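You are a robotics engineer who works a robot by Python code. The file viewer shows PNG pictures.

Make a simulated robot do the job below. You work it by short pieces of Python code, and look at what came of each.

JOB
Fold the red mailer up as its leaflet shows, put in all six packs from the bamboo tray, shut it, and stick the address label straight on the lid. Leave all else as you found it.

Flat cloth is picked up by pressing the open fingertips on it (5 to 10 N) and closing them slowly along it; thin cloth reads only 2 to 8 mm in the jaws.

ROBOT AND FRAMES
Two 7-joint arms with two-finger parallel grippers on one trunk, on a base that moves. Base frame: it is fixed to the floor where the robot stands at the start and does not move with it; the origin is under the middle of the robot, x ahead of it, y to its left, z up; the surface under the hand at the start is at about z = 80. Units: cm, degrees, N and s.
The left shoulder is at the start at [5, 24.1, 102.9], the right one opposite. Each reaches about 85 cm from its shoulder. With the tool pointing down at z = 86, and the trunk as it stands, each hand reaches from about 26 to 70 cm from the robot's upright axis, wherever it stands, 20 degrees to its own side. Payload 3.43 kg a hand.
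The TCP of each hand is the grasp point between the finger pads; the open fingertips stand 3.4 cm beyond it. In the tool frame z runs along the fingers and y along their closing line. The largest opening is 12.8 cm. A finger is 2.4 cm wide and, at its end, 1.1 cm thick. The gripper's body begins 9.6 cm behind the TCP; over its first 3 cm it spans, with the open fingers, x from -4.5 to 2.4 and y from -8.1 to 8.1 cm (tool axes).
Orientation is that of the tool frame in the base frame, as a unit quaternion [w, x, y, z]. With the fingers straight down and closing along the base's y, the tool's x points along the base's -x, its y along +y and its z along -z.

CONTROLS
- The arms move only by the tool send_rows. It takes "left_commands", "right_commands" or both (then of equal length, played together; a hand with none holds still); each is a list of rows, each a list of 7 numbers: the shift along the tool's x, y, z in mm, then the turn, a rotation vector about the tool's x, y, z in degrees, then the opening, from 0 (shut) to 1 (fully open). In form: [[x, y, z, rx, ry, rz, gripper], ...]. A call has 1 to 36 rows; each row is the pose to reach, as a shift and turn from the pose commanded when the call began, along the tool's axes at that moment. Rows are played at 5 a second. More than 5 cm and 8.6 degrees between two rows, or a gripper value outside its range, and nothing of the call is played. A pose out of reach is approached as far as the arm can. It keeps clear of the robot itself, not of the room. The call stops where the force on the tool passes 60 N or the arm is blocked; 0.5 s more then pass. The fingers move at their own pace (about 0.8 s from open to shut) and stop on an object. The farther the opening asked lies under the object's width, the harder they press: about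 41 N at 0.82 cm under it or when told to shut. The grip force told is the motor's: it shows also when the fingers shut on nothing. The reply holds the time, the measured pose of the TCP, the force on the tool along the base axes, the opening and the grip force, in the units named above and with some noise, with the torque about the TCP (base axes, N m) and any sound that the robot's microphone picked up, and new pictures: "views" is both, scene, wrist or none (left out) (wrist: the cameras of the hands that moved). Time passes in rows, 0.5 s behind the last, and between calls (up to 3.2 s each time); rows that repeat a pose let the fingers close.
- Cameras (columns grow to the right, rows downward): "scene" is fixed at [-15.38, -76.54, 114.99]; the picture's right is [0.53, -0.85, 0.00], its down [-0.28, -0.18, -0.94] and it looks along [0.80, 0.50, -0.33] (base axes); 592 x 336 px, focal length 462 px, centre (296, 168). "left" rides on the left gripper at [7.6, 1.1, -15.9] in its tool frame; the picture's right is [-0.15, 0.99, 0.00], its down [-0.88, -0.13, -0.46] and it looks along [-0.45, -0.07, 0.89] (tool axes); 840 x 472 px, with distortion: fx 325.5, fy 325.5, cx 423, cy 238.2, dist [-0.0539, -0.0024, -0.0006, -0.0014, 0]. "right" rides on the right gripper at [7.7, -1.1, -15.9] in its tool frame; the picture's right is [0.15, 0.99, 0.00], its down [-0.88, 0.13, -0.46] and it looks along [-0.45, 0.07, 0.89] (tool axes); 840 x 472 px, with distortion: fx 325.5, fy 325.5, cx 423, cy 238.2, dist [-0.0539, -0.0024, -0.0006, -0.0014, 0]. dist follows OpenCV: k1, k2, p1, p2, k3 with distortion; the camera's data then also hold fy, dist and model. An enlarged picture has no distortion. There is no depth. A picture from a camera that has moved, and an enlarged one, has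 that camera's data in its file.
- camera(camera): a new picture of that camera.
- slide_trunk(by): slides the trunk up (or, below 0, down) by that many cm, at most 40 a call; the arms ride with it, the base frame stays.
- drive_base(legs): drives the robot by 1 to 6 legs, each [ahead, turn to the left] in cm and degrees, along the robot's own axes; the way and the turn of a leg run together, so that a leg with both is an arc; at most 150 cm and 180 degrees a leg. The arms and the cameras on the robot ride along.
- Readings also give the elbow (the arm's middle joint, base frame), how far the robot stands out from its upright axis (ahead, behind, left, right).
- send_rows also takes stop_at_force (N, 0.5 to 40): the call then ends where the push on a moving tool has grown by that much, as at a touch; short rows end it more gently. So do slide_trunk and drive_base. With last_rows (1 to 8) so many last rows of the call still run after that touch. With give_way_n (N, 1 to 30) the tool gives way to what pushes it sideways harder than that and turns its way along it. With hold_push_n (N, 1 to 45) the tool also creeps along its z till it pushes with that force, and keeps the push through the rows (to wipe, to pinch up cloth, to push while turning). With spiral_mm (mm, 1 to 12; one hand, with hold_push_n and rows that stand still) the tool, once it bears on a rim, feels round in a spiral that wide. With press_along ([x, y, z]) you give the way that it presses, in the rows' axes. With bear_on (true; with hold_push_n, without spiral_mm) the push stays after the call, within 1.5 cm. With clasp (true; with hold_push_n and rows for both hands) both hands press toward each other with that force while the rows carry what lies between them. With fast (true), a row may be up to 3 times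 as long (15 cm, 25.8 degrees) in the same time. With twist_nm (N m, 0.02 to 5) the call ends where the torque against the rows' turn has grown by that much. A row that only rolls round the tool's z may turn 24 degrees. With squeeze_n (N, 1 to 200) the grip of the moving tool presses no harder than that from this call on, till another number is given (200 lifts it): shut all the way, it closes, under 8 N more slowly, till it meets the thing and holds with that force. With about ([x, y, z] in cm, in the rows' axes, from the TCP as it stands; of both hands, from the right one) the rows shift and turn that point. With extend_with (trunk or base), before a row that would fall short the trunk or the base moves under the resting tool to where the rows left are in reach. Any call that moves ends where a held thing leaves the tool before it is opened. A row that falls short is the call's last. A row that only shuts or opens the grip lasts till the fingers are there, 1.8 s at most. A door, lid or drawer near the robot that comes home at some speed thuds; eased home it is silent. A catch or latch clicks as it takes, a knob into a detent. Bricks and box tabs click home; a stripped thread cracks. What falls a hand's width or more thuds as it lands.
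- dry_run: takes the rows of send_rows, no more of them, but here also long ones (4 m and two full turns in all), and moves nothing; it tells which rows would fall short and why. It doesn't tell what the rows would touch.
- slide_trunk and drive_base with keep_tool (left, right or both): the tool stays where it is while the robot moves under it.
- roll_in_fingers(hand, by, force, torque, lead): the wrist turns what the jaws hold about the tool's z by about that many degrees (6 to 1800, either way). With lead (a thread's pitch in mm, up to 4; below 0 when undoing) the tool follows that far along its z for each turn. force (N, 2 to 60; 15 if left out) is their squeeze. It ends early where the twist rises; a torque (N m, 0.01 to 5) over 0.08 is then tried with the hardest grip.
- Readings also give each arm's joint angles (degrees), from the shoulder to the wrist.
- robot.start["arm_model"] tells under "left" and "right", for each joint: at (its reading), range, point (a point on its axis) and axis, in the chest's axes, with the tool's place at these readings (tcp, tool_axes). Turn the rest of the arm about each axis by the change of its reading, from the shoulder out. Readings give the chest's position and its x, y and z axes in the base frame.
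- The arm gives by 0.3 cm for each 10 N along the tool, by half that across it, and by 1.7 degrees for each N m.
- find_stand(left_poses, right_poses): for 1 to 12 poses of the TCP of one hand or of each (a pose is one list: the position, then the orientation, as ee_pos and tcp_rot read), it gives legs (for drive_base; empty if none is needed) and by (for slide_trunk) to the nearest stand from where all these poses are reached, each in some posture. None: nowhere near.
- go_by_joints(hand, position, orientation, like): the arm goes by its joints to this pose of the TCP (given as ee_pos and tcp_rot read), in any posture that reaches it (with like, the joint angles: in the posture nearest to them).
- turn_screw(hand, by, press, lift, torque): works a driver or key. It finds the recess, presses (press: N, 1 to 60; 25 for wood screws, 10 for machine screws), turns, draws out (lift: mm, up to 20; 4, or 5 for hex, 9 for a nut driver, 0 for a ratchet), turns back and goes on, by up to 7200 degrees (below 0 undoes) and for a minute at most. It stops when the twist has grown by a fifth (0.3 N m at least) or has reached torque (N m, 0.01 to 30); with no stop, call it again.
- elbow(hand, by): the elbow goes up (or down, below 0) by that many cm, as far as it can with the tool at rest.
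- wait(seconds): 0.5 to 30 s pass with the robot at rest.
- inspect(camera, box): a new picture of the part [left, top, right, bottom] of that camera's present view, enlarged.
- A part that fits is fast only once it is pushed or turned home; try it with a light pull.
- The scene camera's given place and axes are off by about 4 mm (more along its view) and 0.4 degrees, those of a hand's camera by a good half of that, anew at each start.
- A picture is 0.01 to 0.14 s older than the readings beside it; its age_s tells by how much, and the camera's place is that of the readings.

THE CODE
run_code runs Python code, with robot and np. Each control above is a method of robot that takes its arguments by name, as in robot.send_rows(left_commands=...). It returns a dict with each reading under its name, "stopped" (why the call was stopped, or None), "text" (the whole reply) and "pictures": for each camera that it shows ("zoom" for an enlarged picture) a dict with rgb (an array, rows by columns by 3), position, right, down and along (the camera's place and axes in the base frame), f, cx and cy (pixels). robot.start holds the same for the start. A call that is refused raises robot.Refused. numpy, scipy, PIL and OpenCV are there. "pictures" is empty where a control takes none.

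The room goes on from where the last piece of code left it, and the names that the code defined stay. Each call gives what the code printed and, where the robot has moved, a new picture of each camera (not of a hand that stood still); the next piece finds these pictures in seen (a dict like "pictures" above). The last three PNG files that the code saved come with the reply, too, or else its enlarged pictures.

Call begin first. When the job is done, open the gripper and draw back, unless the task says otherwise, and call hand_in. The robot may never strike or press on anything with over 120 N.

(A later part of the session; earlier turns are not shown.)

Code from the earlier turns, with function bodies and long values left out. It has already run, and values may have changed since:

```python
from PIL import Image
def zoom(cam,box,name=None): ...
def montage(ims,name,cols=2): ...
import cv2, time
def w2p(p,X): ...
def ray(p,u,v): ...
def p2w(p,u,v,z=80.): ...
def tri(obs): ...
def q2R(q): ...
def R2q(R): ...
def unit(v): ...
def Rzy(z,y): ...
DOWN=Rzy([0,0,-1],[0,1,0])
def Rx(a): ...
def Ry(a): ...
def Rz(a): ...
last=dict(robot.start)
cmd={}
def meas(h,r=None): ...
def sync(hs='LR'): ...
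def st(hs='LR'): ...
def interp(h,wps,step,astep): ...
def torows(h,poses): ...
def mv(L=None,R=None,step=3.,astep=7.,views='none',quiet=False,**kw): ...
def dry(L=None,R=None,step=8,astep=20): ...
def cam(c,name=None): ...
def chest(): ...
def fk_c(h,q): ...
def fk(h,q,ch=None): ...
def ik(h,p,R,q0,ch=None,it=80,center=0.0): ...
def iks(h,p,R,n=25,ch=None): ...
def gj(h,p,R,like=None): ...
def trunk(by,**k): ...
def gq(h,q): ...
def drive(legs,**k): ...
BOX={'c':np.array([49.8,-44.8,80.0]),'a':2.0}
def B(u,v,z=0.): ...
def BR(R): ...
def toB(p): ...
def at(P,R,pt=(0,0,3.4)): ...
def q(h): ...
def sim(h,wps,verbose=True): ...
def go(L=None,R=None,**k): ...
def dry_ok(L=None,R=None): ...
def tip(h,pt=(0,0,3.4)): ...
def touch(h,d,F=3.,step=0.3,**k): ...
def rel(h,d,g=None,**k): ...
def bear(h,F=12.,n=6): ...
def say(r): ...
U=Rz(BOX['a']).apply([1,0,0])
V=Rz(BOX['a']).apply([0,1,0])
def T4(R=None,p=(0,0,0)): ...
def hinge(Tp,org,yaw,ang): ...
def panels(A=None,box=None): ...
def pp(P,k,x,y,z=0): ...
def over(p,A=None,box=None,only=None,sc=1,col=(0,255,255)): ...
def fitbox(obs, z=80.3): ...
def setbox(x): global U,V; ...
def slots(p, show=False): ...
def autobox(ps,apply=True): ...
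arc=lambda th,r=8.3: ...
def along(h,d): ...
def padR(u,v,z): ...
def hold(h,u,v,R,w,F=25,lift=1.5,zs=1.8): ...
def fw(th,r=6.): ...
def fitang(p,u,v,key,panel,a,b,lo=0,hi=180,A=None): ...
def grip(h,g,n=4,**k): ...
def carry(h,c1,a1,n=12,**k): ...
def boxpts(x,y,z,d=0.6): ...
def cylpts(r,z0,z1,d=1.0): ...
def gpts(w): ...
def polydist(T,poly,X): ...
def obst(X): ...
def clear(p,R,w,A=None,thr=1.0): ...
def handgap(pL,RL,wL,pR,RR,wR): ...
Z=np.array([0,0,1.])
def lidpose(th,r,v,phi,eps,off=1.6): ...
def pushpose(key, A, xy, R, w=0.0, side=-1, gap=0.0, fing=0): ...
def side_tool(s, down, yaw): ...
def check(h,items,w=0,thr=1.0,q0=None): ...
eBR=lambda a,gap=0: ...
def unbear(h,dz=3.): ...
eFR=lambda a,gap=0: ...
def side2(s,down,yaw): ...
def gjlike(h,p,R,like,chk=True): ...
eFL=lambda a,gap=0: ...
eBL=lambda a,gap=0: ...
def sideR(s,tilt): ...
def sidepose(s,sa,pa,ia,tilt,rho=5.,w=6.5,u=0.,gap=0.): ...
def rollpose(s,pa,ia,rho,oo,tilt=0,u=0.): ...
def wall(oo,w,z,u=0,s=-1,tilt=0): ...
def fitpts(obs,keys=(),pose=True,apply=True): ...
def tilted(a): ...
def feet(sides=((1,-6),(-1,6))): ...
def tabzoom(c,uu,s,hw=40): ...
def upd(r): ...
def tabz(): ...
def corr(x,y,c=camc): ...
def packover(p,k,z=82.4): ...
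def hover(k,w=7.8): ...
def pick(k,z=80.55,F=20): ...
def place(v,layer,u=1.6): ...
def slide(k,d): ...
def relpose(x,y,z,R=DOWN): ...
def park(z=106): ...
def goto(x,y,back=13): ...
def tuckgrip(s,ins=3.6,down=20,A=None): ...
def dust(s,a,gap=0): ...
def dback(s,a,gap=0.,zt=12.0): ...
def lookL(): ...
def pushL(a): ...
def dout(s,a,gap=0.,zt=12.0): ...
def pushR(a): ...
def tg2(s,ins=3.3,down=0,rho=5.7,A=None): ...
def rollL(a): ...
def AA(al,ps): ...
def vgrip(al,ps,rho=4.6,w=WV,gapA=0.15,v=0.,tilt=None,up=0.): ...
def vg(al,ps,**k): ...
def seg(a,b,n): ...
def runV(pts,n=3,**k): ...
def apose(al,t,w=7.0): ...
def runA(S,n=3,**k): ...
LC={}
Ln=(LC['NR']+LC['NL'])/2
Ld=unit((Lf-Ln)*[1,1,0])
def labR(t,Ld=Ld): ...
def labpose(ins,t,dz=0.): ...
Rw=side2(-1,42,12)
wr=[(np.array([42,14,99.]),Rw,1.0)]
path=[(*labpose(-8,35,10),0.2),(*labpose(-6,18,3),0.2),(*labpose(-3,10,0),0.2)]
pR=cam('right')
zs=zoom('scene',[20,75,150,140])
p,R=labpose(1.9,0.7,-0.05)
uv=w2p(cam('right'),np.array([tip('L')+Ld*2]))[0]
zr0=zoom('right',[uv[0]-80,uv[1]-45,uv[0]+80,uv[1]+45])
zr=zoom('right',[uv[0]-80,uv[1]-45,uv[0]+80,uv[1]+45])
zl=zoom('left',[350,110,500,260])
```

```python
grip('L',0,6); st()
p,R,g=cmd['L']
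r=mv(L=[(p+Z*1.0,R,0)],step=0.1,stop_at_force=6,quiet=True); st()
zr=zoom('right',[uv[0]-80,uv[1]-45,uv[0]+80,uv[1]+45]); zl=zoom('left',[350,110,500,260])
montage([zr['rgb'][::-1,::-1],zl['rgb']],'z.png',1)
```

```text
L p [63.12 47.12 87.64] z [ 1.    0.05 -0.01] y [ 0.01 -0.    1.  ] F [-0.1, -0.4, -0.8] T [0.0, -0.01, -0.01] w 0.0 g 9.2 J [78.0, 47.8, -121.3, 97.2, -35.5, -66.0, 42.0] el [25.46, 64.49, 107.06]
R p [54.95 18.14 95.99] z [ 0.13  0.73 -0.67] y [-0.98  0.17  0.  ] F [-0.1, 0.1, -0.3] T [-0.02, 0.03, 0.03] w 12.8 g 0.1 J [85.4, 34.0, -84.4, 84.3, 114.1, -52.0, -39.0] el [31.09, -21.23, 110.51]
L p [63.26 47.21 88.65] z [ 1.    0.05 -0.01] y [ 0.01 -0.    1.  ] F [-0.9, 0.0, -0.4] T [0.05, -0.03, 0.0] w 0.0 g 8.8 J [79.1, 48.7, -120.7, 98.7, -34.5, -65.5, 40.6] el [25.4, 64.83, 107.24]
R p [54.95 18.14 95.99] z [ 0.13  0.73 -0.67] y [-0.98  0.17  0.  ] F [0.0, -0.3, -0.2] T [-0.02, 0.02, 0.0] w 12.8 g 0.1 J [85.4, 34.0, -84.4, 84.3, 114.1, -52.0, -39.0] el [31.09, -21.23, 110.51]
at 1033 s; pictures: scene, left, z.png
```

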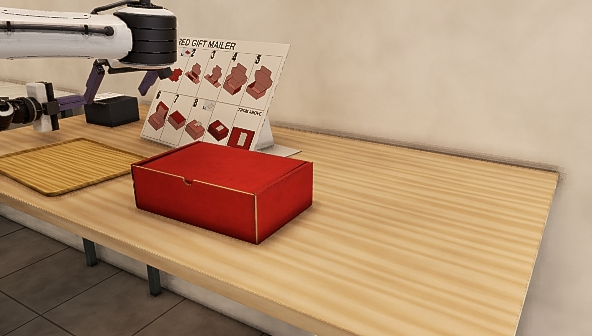

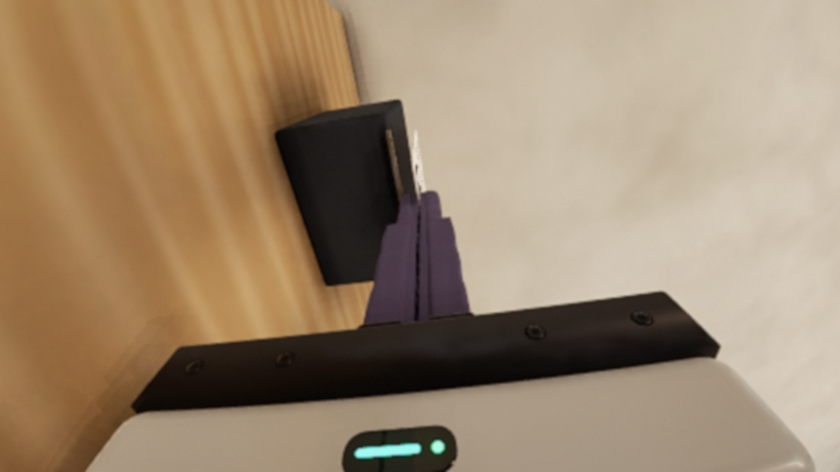

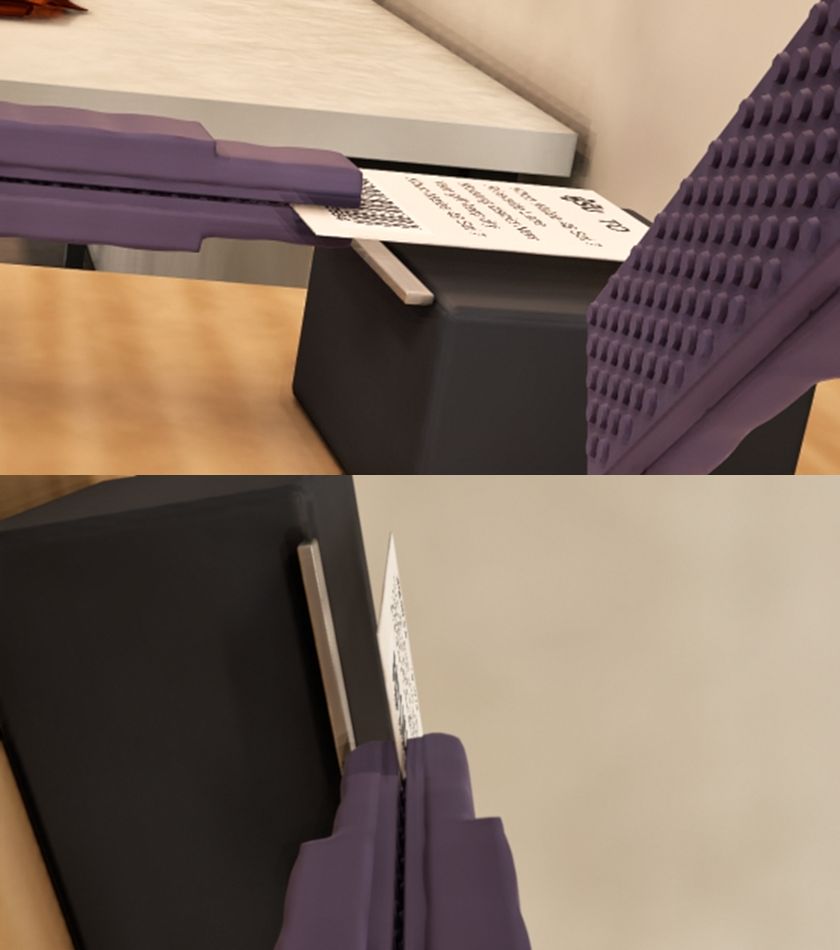

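```python
p,R=meas('L')
LT={k:R.inv().apply(v+[0.14,0.09,1.01]-p) for k,v in LC.items()}; print(LT)
p,R,g=cmd['L']
mv(L=[(p+Z*4,R,0),(p+Z*10-Ld*6,R,0)],step=1.0,quiet=True)
pr,Rr,gr=cmd['R']
go(L=[(np.array([50,42,103.]),labR(10),0)],R=[(pr+[-10,-10,10],Rr,0),(*relpose(36,-24,110),0)],step=1.5); st()
# placement poses
def place(t,h,du=0.,dv=0.):
    R=labR(t,U); far=B(5.72+du,-2.07+dv,h)
    return far-R.apply([0,0,3.4+9.57]),R
def pressR(u,v,z,tilt=30,yaw=50):
    d=Rz(yaw).apply(U)*np.sin(np.radians(tilt))-Z*np.cos(np.radians(tilt))
    R=Rzy(d,Rz(yaw).apply(V)); return at(B(u,v,z),R),R
a=last['robot x, y, heading']
for bx,by in ((-18,-32),(-22,-32),(-18,-38),(-22,-38),(-14,-36)):
    off=np.array([a[0]-bx,a[1]-by,0])
    pl,Rl=place(10,8.8); ql,e,m=ik('L',pl+off,Rl,q('L'),center=0.2)
    pr,Rr=pressR(4.5,-2,8.8); qr,e2,m2=ik('R',pr+off,Rr,q('R'),center=0.2)
    print(bx,by,'L',np.round(ql),round(e,2),round(m),fk('L',ql)[2][3]-off,'R',np.round(qr),round(e2,2),round(m2),fk('R',qr)[2][3]-off)
print(handgap(pl,Rl,0,pr,Rr,0))
def q4(R): x=R.as_quat(); return [x[3],x[0],x[1],x[2]]
print(robot.find_stand(left_poses=[list(map(float,pl))+q4(Rl),list(map(float,pl-U*5))+q4(Rl)],right_poses=[list(map(float,pr))+q4(Rr)])['text'])
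```

```text
{'NR': array([-3.77, -0.05,  1.57]), 'NL': array([ 3.85, -0.03,  1.48]), 'FR': array([-3.74,  0.09, 12.99]), 'FL': array([ 3.89,  0.09, 12.96])}
L p [ 49.93  42.11 103.26] z [ 0.98  0.04 -0.17] y [0.17 0.01 0.98] F [-0.5, -1.5, -1.0] T [0.04, 0.02, 0.01] w 0.0 g 8.6 J [101.6, 62.2, -116.4, 142.6, -1.5, -80.4, 12.9] el [20.01, 69.25, 114.78]
R p [ 35.76  -5.36 110.04] z [-0.  0. -1.] y [-0.01  1.    0.  ] F [-0.6, -0.4, -0.5] T [0.0, 0.0, 0.0] w 0.01 g 32.1 J [124.6, 54.2, -90.7, 111.1, 119.8, -107.5, 61.3] el [20.76, -29.39, 123.8]
-18 -32 L [ 33.  18. -67. 114. -38. -81. -20.] 0.0 30 [ 3.55  0.03 87.63] R [ 83.   8. -76.  59.  78. -67.  -3.] 0.0 31 [ 17.87 -58.45 108.98]
-22 -32 L [ 42.  19. -71. 107. -31. -80. -13.] 0.0 35 [ 3.26  0.61 90.79] R [ 84.  -0. -73.  39.  80. -67. -16.] 0.0 23 [ 13.95 -53.87 109.74]
-18 -38 L [ 35.  31. -68. 120. -33. -79. -14.] 0.0 24 [ 3.07  0.48 90.35] R [ 84.  -3. -77.  48.  78. -66.  -3.] 0.0 20 [ 17.81 -58.49 109.68]
-22 -38 L [ 43.  31. -72. 113. -27. -77.  -9.] 0.0 31 [ 2.07  0.45 92.89] R [ 87. -18. -69.  13.  80. -64. -24.] 0.0 5 [ 11.96 -50.68 111.78]
-14 -36 L [ 23.  24. -62. 125. -41. -80. -23.] 0.0 19 [ 2.69 -0.7  86.13] R [ 83.   7. -79.  67.  76. -67.   8.] 0.0 30 [ 21.93 -61.8  109.17]
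4.2
legs: [[0.0, 76.0], [-30.92, 0.0], [0.0, -91.0]]
by: 0.0
at 1042 s; pictures: scene, right, left
```

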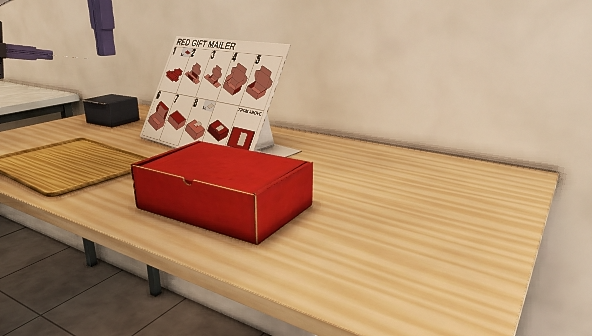

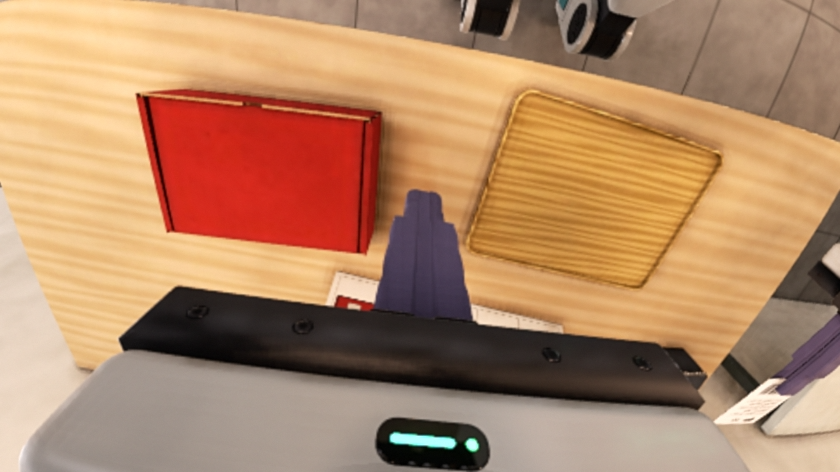

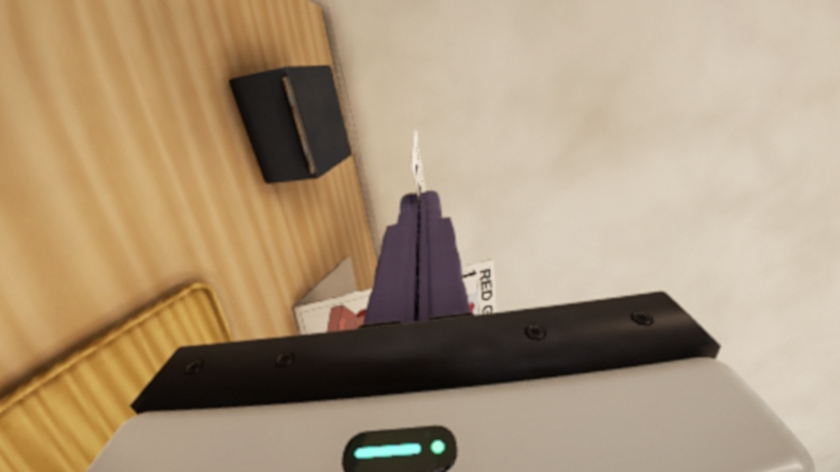

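```python
pk=relpose(40,20,112,Rz(-90)*DOWN); print(pk[1].apply([1,0,0]))
Rk=Ry(-25)*pk[1]
path=[(np.array([48,40,108.]),Ry(-50)*pk[1],0),(pk[0]+[3,0,0],Rk,0)]
sim('L',path); go(L=path,step=2,astep=5); st()
drive([[-19,0]]); a=last['robot x, y, heading']
drive([[0,-90-a[2]],[a[1]+32,0],[0,90]]); a=last['robot x, y, heading']
drive([[-20-a[0],-a[2]]]); st()
```

```text
[-0.01  1.    0.  ]
sim L [124.  51. -87. 117. 100. -96. -23.] minmargin 1 err 0.0 elbow [ 21.55  65.4  124.52] wrist [ 32.35  38.78 133.39]
L p [ 42.39  38.79 112.17] z [ 0.42 -0.   -0.91] y [0.91 0.   0.42] F [-0.4, -0.6, 0.7] T [0.03, -0.01, 0.0] w 0.0 g 8.7 J [130.5, 50.3, -94.6, 116.6, 102.3, -91.9, -24.0] el [20.52, 65.1, 126.3]
R p [ 35.78  -5.36 110.05] z [-0.  0. -1.] y [-0.01  1.    0.  ] F [0.5, -0.3, -0.7] T [0.0, 0.03, 0.0] w 0.01 g 32.1 J [124.6, 54.2, -90.6, 111.1, 119.8, -107.5, 61.2] el [20.76, -29.39, 123.8]
[-20.05, 18.33, 0.8] [45.7, 28.0, 52.8, 54.2]
[-21.17, -31.53, -0.3] [45.8, 28.0, 52.8, 54.2]
[-19.48, -31.7, 0.2] [45.8, 28.0, 52.8, 54.2]
L p [ 23.58 -11.44 112.25] z [ 0.43 -0.01 -0.91] y [0.91 0.   0.43] F [0.7, 0.4, 1.2] T [-0.05, 0.03, 0.01] w 0.0 g 9.4 J [130.4, 50.4, -94.5, 116.6, 102.1, -92.0, -23.9] el [1.55, 15.21, 126.35]
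R p [ 16.71 -55.6  110.08] z [-0.  0. -1.] y [-0.01  1.    0.  ] F [-0.1, -0.3, -0.3] T [0.01, -0.01, -0.01] w 0.01 g 31.6 J [124.5, 54.2, -90.5, 111.0, 119.7, -107.6, 61.1] el [1.67, -79.76, 123.56]
at 1059 s; pictures: scene, right, left
```

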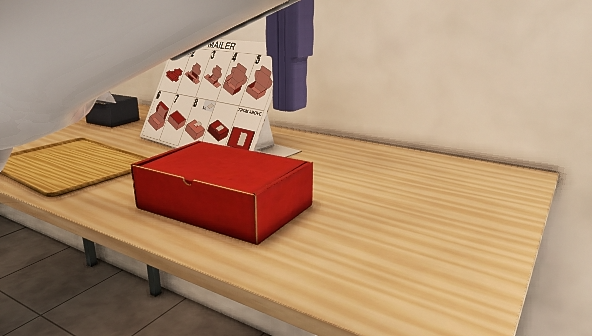

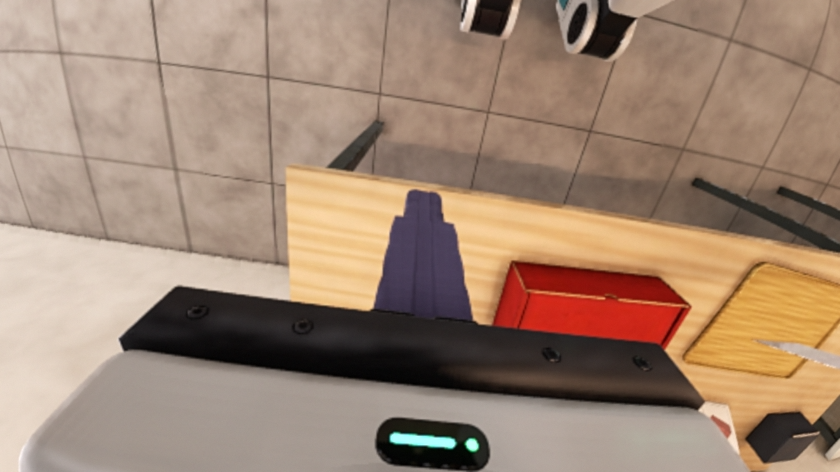

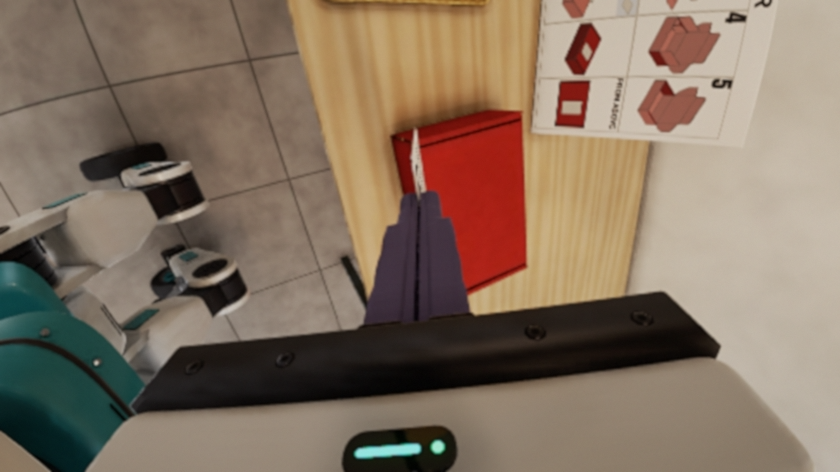

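```python
pv,Rv=pressR(5,-9,21,25,45)
wr=[(np.array([30,-50,108.]),None,0),(pv,Rv,0)]
sim('R',wr); go(R=wr)
pl,Rl=place(10,13)
path=[(np.array([30,-18,106.]),Ry(-55)*Rz(-90)*DOWN,0),(pl+Z*3,Rl,0),(pl,Rl,0)]
sim('L',path); print(handgap(pl,Rl,0,pv,Rv,0))
go(L=path,step=2,astep=5); st()
pR=cam('right')
def overlab(p,sc=1.5):
    im=over(p,sc=sc,only=['lid','F','sL','sR'])
    pp_,R_=meas('L')
    for X,col in ((np.array([pp_+R_.apply(LT[k]) for k in ('NR','NL','FL','FR')]),(0,255,0)),(np.array([B(u,-2.07+v,8.65) for u,v in ((-5.72,-3.8),(-5.72,3.8),(5.72,3.8),(5.72,-3.8))]),(255,255,0))):
        uv=w2p(p,X)*sc-0.5
        cv2.polylines(im,[np.round(uv*16).astype(np.int32)],True,col,1,cv2.LINE_AA,4)
    return im
Image.fromarray(overlab(pR)).save('r.png')
```

```text
sim R [100.   8. -82.  45.  94. -79.  -9.] minmargin 10 err 0.0 elbow [ 15.83 -58.04 118.23] wrist [ 40.04 -41.74 125.47]
sim L [  78.   20. -104.  115.   -6.  -98.   13.] minmargin 11 err 0.0 elbow [ 14.41   1.5  106.04] wrist [ 12.29 -27.74  99.35]
10.2
L p [ 35.41 -26.93  95.09] z [ 0.98  0.04 -0.17] y [0.17 0.01 0.99] F [0.5, 0.1, -0.6] T [0.0, 0.04, 0.03] w 0.0 g 9.0 J [97.0, 11.7, -123.5, 114.5, 9.1, -97.2, 34.4] el [15.92, -2.76, 115.46]
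R p [ 46.73 -34.37 104.23] z [ 0.29  0.31 -0.91] y [-0.73  0.68 -0.  ] F [0.5, 0.8, 1.3] T [-0.03, 0.04, -0.04] w 0.01 g 31.5 J [102.4, 8.1, -87.7, 45.1, 99.8, -76.8, -9.2] el [15.84, -58.18, 119.69]
at 1065 s; pictures: scene, right, left, r.png
```

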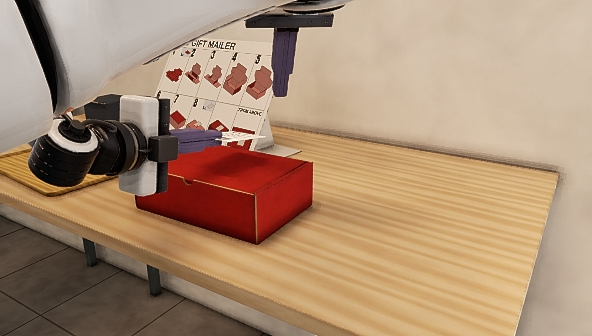

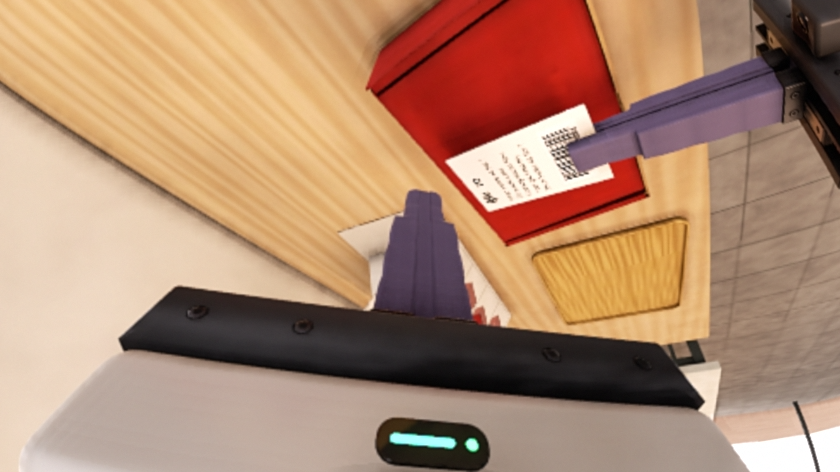

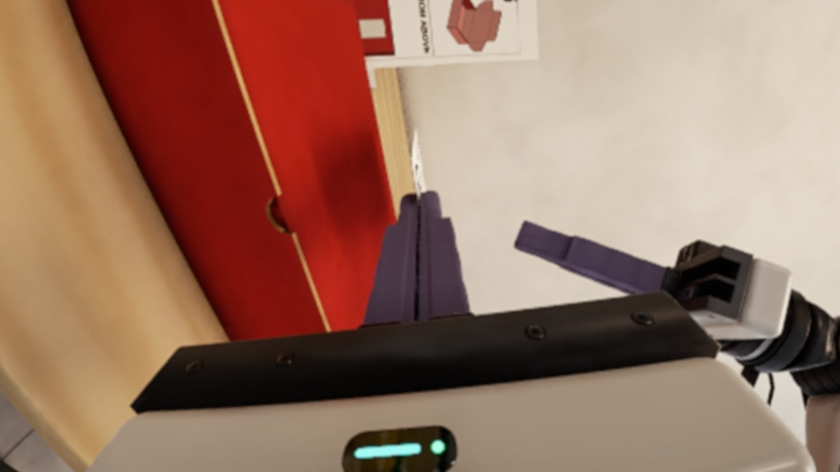

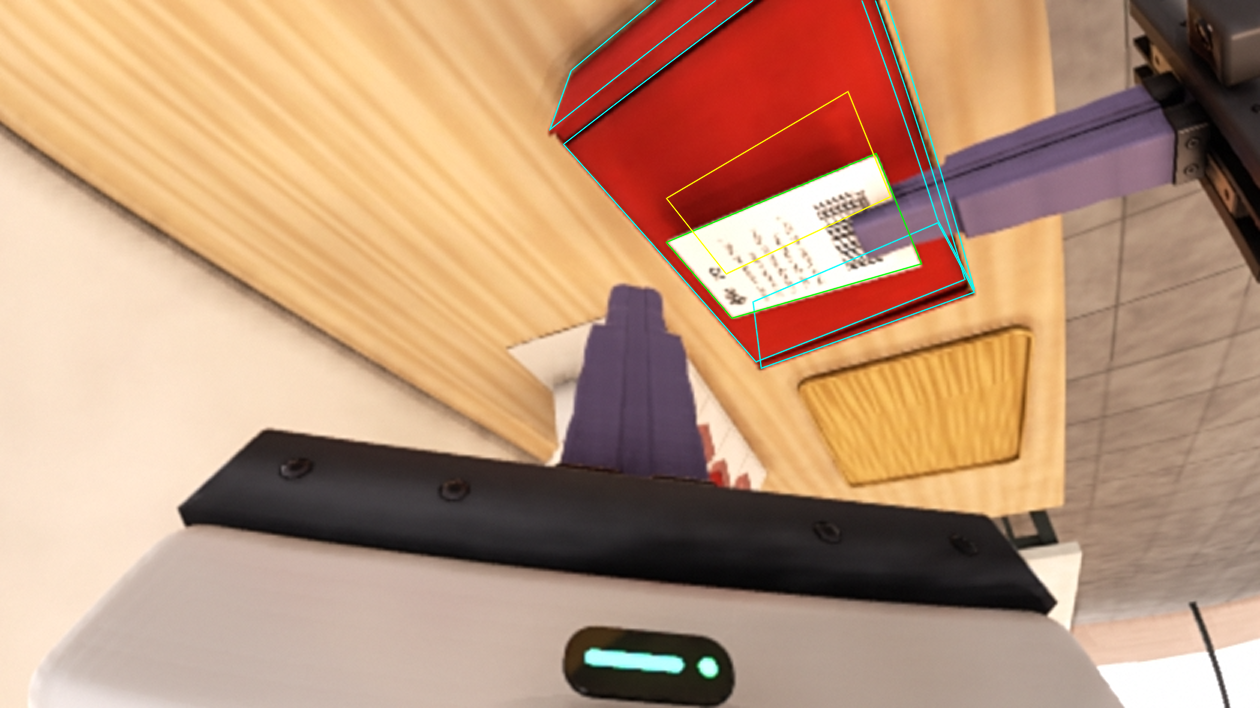

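```python
pv,Rv=pressR(1,-12,23,16,35)
sim('R',[(pv,Rv,0)])
pl,Rl=place(10,9.8)
print(clear(pl,Rl,0,None,1.5))
go(L=[(pl,Rl,0)],R=[(pv,Rv,0.9)],step=1); st()
pR=cam('right'); 
C=np.array([B(a_*8.95,b_*13.65,8.6) for a_,b_ in ((1,1),(1,-1),(-1,-1),(-1,1))]); uv=w2p(pR,C); print(uv)
zr=zoom('right',[uv[:,0].min()-10,max(0,uv[:,1].min()-10),uv[:,0].max()+10,uv[:,1].max()+10])
Image.fromarray(cv2.resize(zr['rgb'],None,fx=2,fy=2,interpolation=cv2.INTER_CUBIC)).save('a.png'); Image.fromarray(overlab(zr,2)).save('r.png')
```

```text
sim R [106.  10. -86.  50.  97. -89.   5.] minmargin 26 err 0.0 elbow [ 15.22 -59.02 121.08] wrist [ 37.98 -41.02 128.95]

L p [ 35.46 -26.91  91.95] z [ 0.98  0.04 -0.17] y [0.17 0.01 0.98] F [-0.2, -0.1, 0.7] T [0.0, 0.01, 0.02] w 0.0 g 9.7 J [92.9, 10.6, -125.7, 111.5, 5.7, -97.1, 36.1] el [15.97, -3.28, 112.97]
R p [ 43.23 -37.02 106.39] z [ 0.23  0.17 -0.96] y [-0.6  0.8 -0. ] F [0.2, -0.4, -0.7] T [-0.04, 0.01, -0.01] w 11.48 g 0.0 J [107.1, 9.6, -89.5, 49.9, 99.4, -87.2, 4.5] el [15.12, -58.79, 121.74]
[[520.15 276.85]
 [367.31 157.17]
 [501.21  15.01]
 [644.88 207.48]]
at 1067 s; pictures: scene, right, left, a.png, r.png
```

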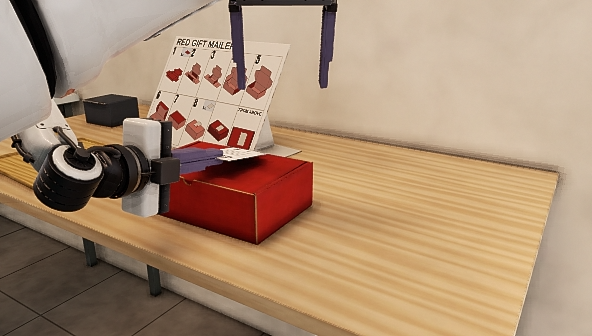

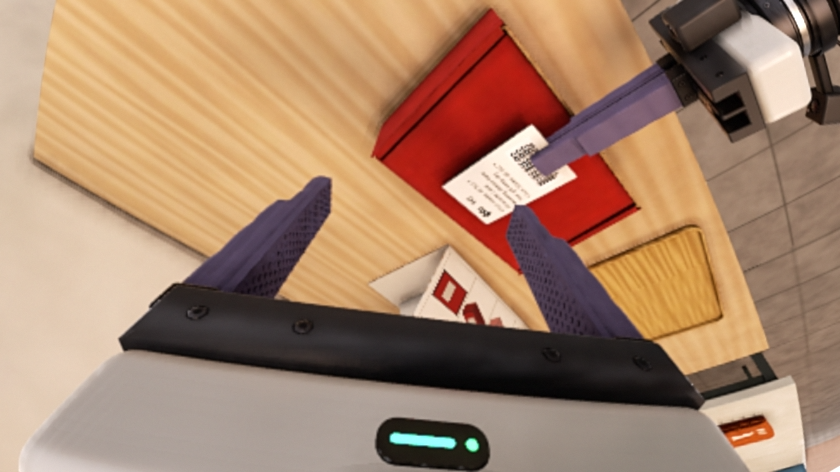

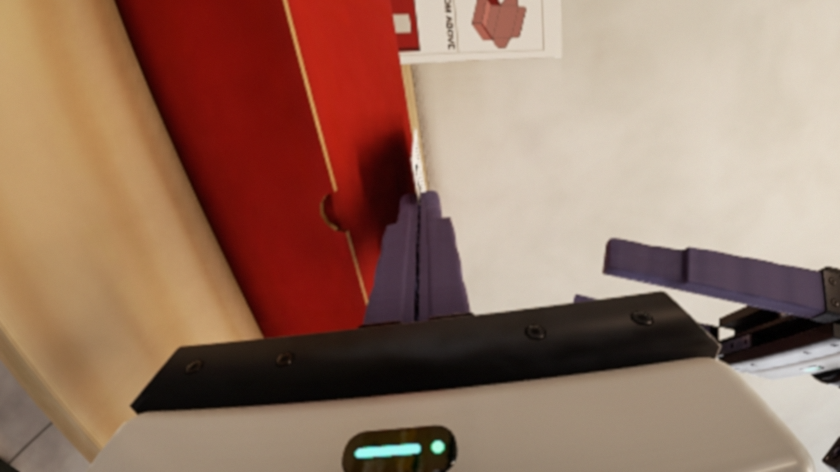

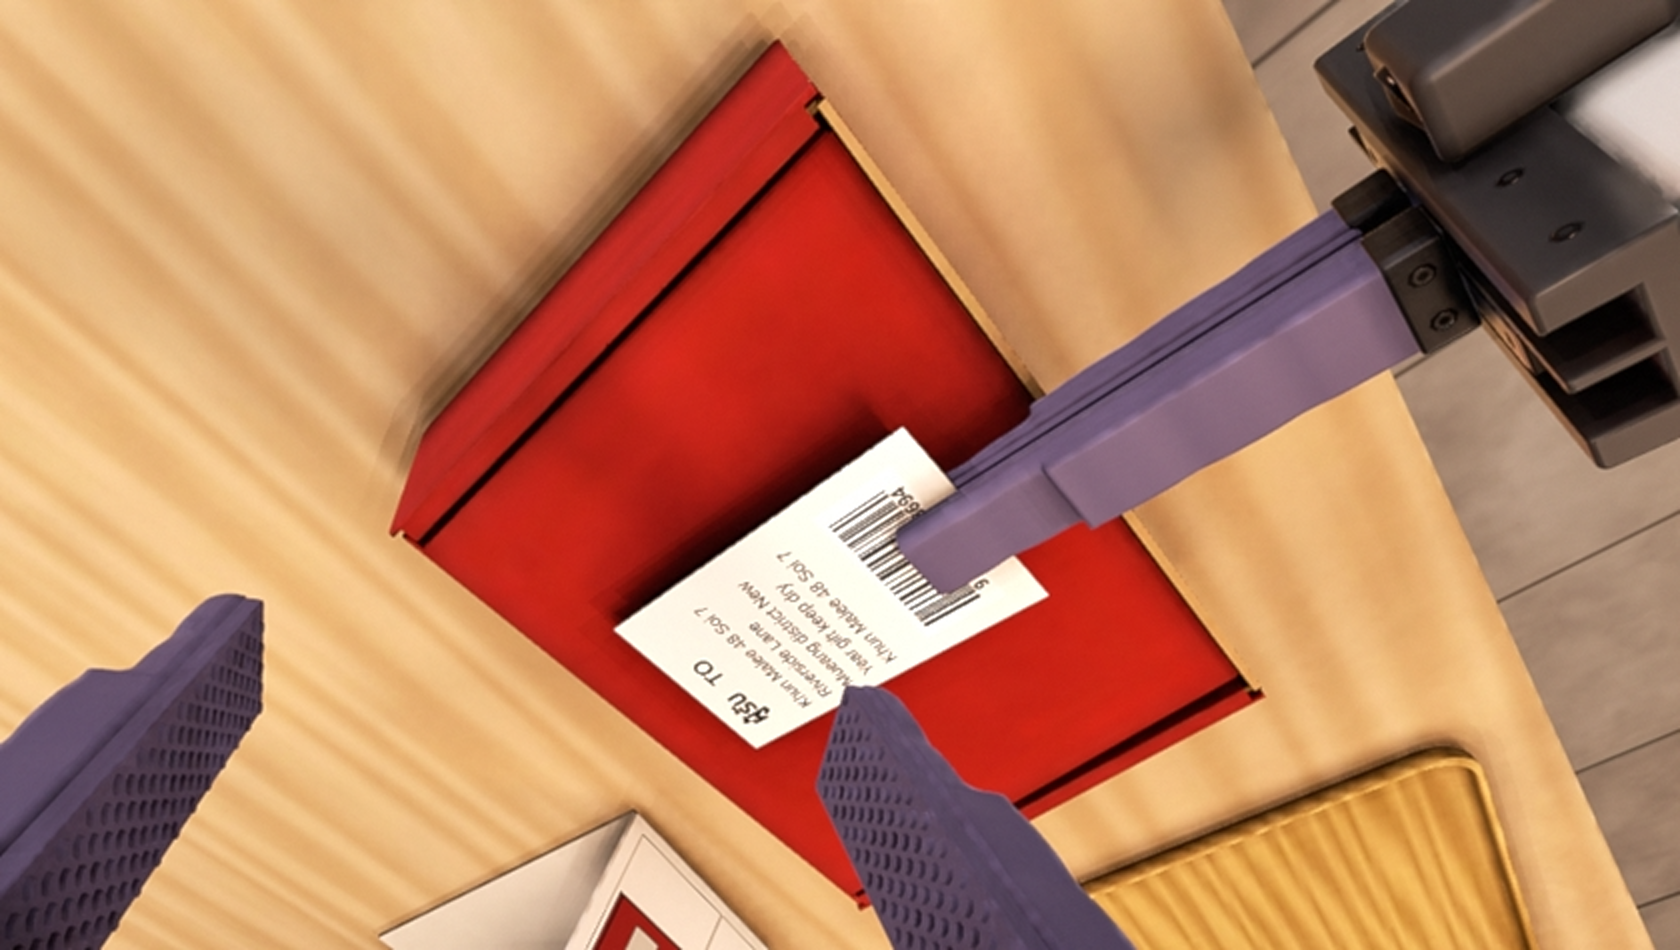

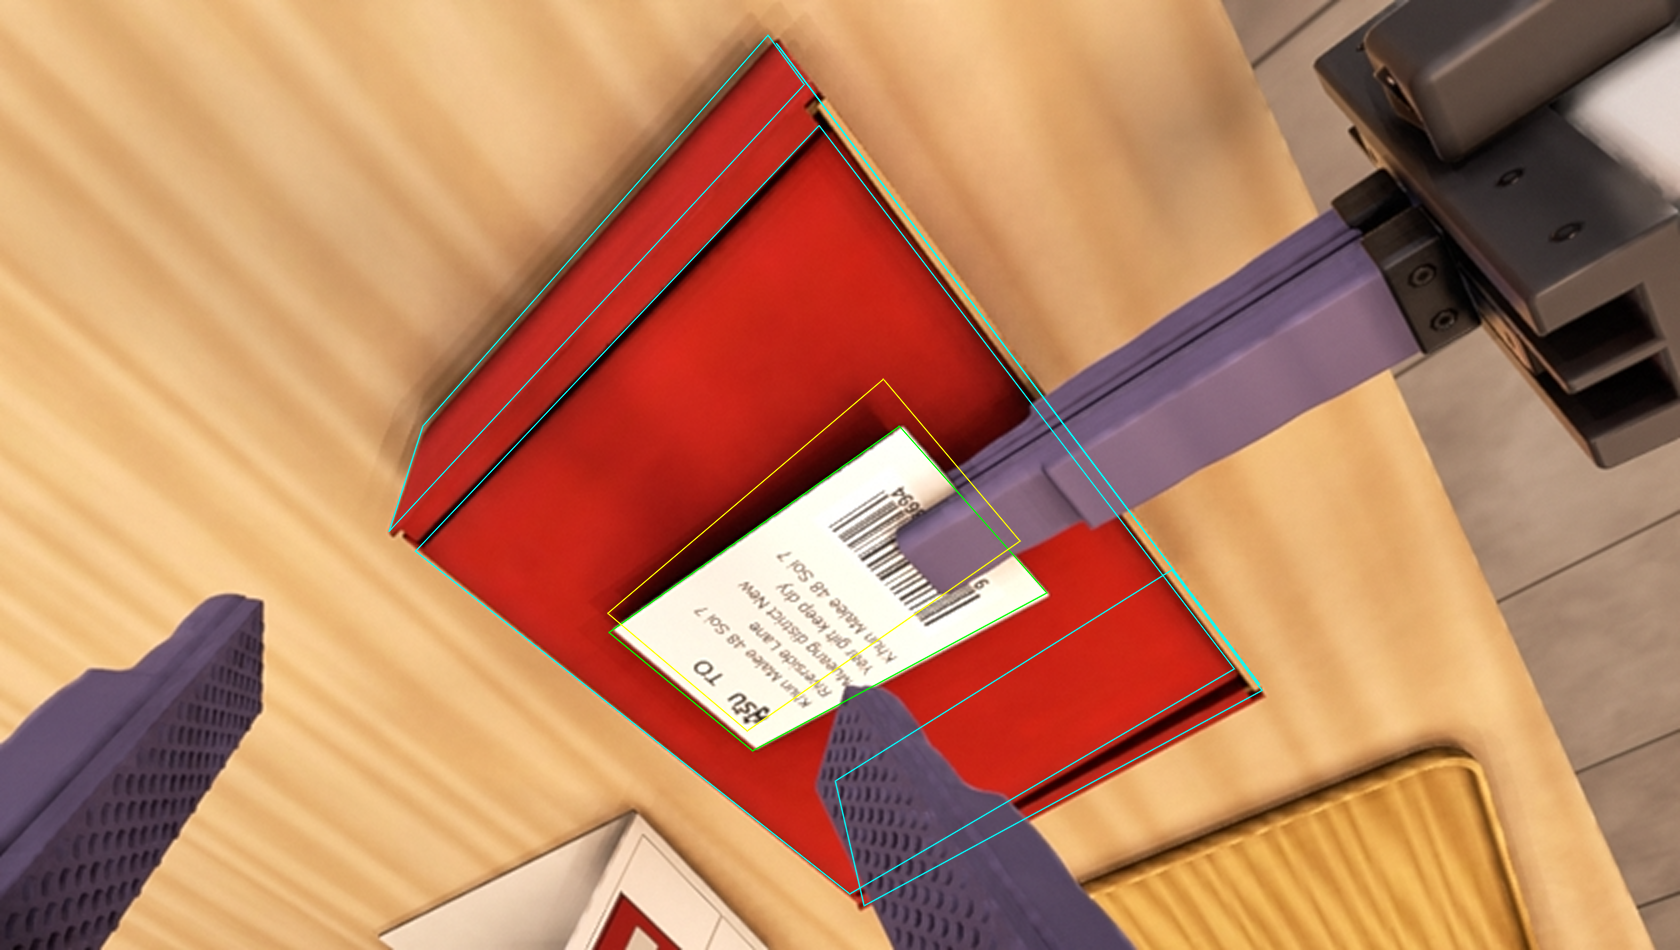

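```python
bc={'BR':(391,534),'FR':(815,92),'FL':(1263,695),'BL':(861,909)}
lc={'NR':(904,427),'NL':(1048,595),'FL':(757,748),'FR':(614,629)}
pL_,RL_=meas('L')
def rectpose(N_R,N_L,F_L,F_R):
    c=(N_R+N_L+F_L+F_R)/4; du=(F_L+F_R-N_L-N_R)/2; dv=(N_L+F_L-N_R-F_R)/2
    return c,np.degrees(np.arctan2(du[1],du[0])),np.degrees(np.arctan2(-dv[0],dv[1])),np.linalg.norm(du),np.linalg.norm(dv)
Xb={k:toB(p2w(zr,u/2,v/2,88.65)) for k,(u,v) in bc.items()}
Xl={k:toB(p2w(zr,u/2,v/2,(pL_+RL_.apply(LT[k]))[2])) for k,(u,v) in lc.items()}
print(Xb); print(Xl)
print('box',rectpose(Xb['FR'],Xb['FL'],Xb['BL'],Xb['BR']))
print('label',rectpose(Xl['NR'],Xl['NL'],Xl['FL'],Xl['FR']))
print({k:toB(pL_+RL_.apply(v)) for k,v in LT.items()})
```

```text
{'BR': array([  8.62, -13.25,   8.65]), 'FR': array([ -8.68, -13.05,   8.65]), 'FL': array([-8.53, 13.53,  8.65]), 'BL': array([ 8.81, 13.39,  8.65])}
{'NR': array([-5.63, -5.75, 11.63]), 'NL': array([-5.64,  1.86, 11.66]), 'FL': array([5.47, 1.83, 9.79]), 'FR': array([ 5.49, -5.79,  9.79])}
box (array([0.05, 0.16, 8.65]), np.float64(-0.5847218868867897), np.float64(-0.36891971358651193), np.float64(17.324163213502285), np.float64(26.613009205065115))
label (array([-0.08, -1.96, 10.72]), np.float64(-0.1968226051894108), np.float64(0.11372747620677286), np.float64(11.267999664003712), np.float64(7.6127524617546065))
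{'NR': array([-5.56, -5.86, 11.63]), 'NL': array([-5.65,  1.77, 11.66]), 'FR': array([ 5.71, -5.81,  9.79]), 'FL': array([5.67, 1.82, 9.79])}
at 1067 s; pictures: none, as the robot has not moved
```

```python
c=B(0.05,0.16,0); setbox([c[0],c[1],BOX['a']-0.45])
def pressE(u,v,z,tilt=26,yaw=35):
    p,R=pressR(u,v,z,tilt,yaw)
    return at(B(u,v,z),R,(1.1,0,3.4)),R
pe,Re=pressE(4.3,-2.07,11)
print(Re.apply([1,0,0]))
sim('R',[(pe+Z*5,Re,0),(pe,Re,0),(pe-Z*2.5,Re,0)])
pl,Rl=place(9,9.3,0.12,-0.1)
print(clear(*place(9,8.6,0.12,-0.1),0,None,1.0), handgap(pl,Rl,0,pe-Z*2.5,Re,0))
go(L=[(pl,Rl,0)],R=[(pe+Z*5,Re,0),(pe,Re,0)],step=1.5); st()
pL_,RL_=meas('L'); print({k:toB(pL_+RL_.apply(v)) for k,v in LT.items()})
zl=zoom('left',[340,100,470,220]); zs=zoom('scene',[180,125,300,185]); zr=zoom('right',[330,60,650,260])
montage([zl['rgb'],cv2.resize(zs['rgb'],None,fx=1.42,fy=1.42,interpolation=cv2.INTER_CUBIC),overlab(zr,1)],'z.png',1)
```

```text
[-0.72 -0.54 -0.44]
sim R [ 87.  -0. -82.  48.  77. -69.  12.] minmargin 21 err 0.0 elbow [ 16.47 -53.56 111.39] wrist [ 38.18 -32.83 113.24]
f-/F:0.3 f-/lid:0.4 f-/tuck:0.8 4.6
L p [ 35.57 -26.86  91.36] z [ 0.99  0.03 -0.16] y [0.16 0.   0.99] F [-0.5, -0.3, 0.4] T [0.02, 0.02, 0.04] w 0.0 g 9.2 J [92.2, 9.8, -128.0, 110.4, 3.9, -97.1, 38.0] el [15.95, -3.87, 112.74]
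R p [ 46.56 -26.53  94.63] z [ 0.35  0.26 -0.9 ] y [-0.6  0.8 -0. ] F [-1.3, 0.3, 0.6] T [0.0, -0.01, 0.02] w 0.0 g 29.3 J [94.9, -0.9, -94.2, 46.0, 91.5, -64.9, 11.3] el [16.38, -53.11, 115.64]
{'NR': array([-5.47, -6.02, 11.06]), 'NL': array([-5.58,  1.6 , 11.1 ]), 'FR': array([ 5.83, -5.96,  9.42]), 'FL': array([5.78, 1.67, 9.44])}
at 1070 s; pictures: scene, right, left, z.png
```

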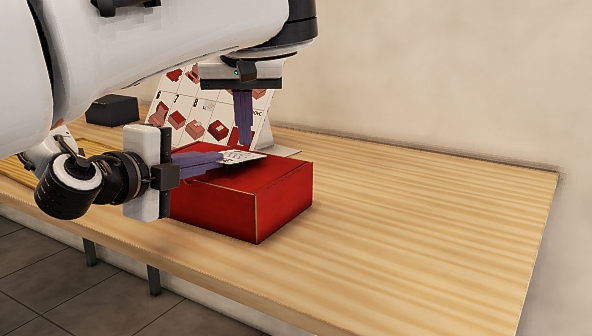

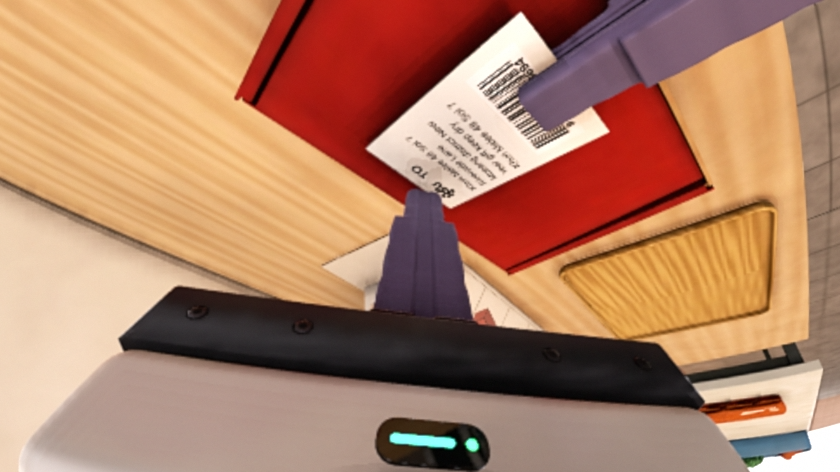

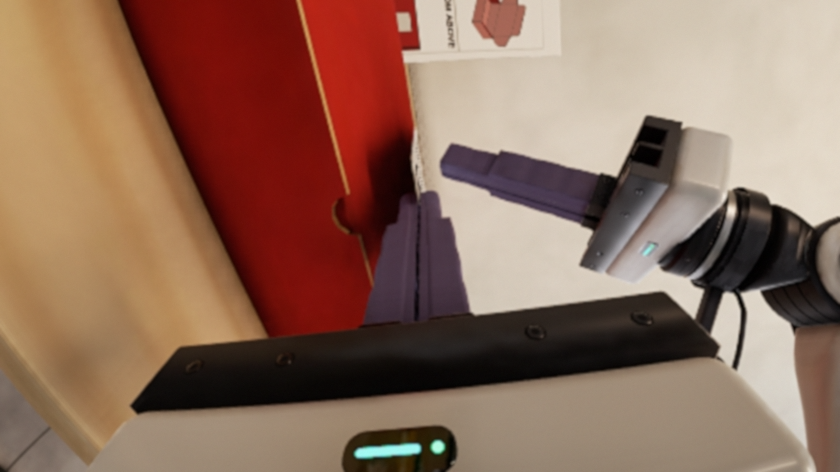

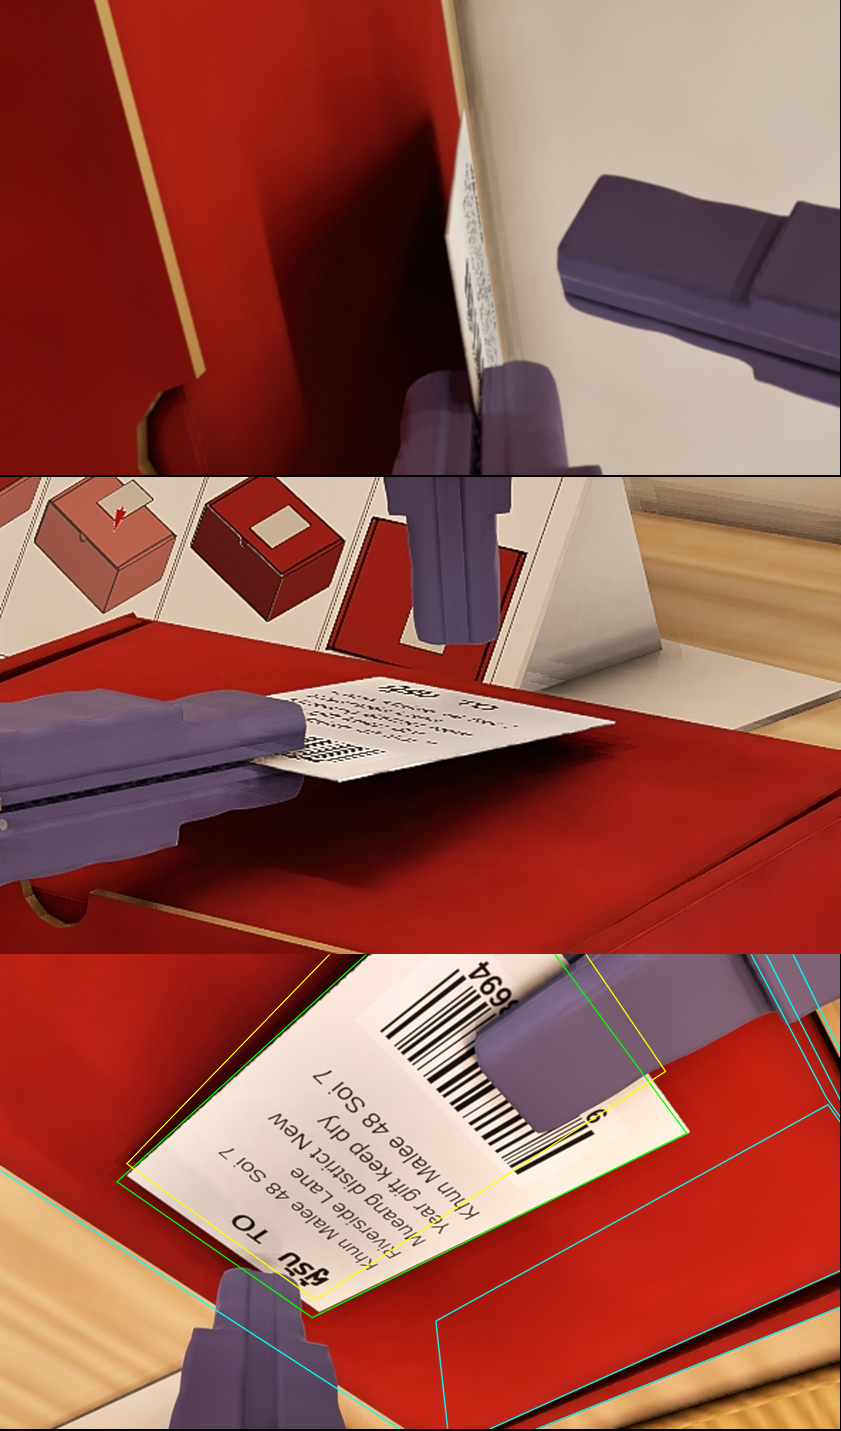

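```python
pl,Rl=place(9,8.6,0.15,-0.05)
r=mv(L=[(pl,Rl,0)],step=0.1,stop_at_force=3,quiet=True); st()
pL_,RL_=meas('L'); print({k:toB(pL_+RL_.apply(v)) for k,v in LT.items()})
zl=zoom('left',[340,100,470,220]); zs=zoom('scene',[180,125,300,185]); zr=zoom('right',[330,0,650,260])
montage([zl['rgb'],cv2.resize(zs['rgb'],None,fx=1.42,fy=1.42,interpolation=cv2.INTER_CUBIC),overlab(zr,1)],'z.png',1)
```

```text
L p [ 35.66 -26.89  90.51] z [ 0.99  0.03 -0.16] y [0.16 0.   0.99] F [0.1, -0.4, 0.5] T [0.03, -0.01, 0.01] w 0.0 g 9.1 J [91.2, 9.6, -128.4, 109.3, 3.2, -96.8, 38.4] el [16.4, -3.61, 112.31]
R p [ 46.55 -26.53  94.66] z [ 0.35  0.26 -0.9 ] y [-0.6  0.8 -0. ] F [0.2, -0.2, 0.3] T [0.0, 0.01, 0.02] w 0.0 g 29.2 J [95.0, -0.9, -94.1, 46.0, 91.5, -64.9, 11.3] el [16.49, -53.41, 115.37]
{'NR': array([-5.38, -6.05, 10.21]), 'NL': array([-5.49,  1.57, 10.25]), 'FR': array([ 5.92, -5.99,  8.57]), 'FL': array([5.87, 1.64, 8.59])}
at 1072 s; pictures: scene, left, z.png
```

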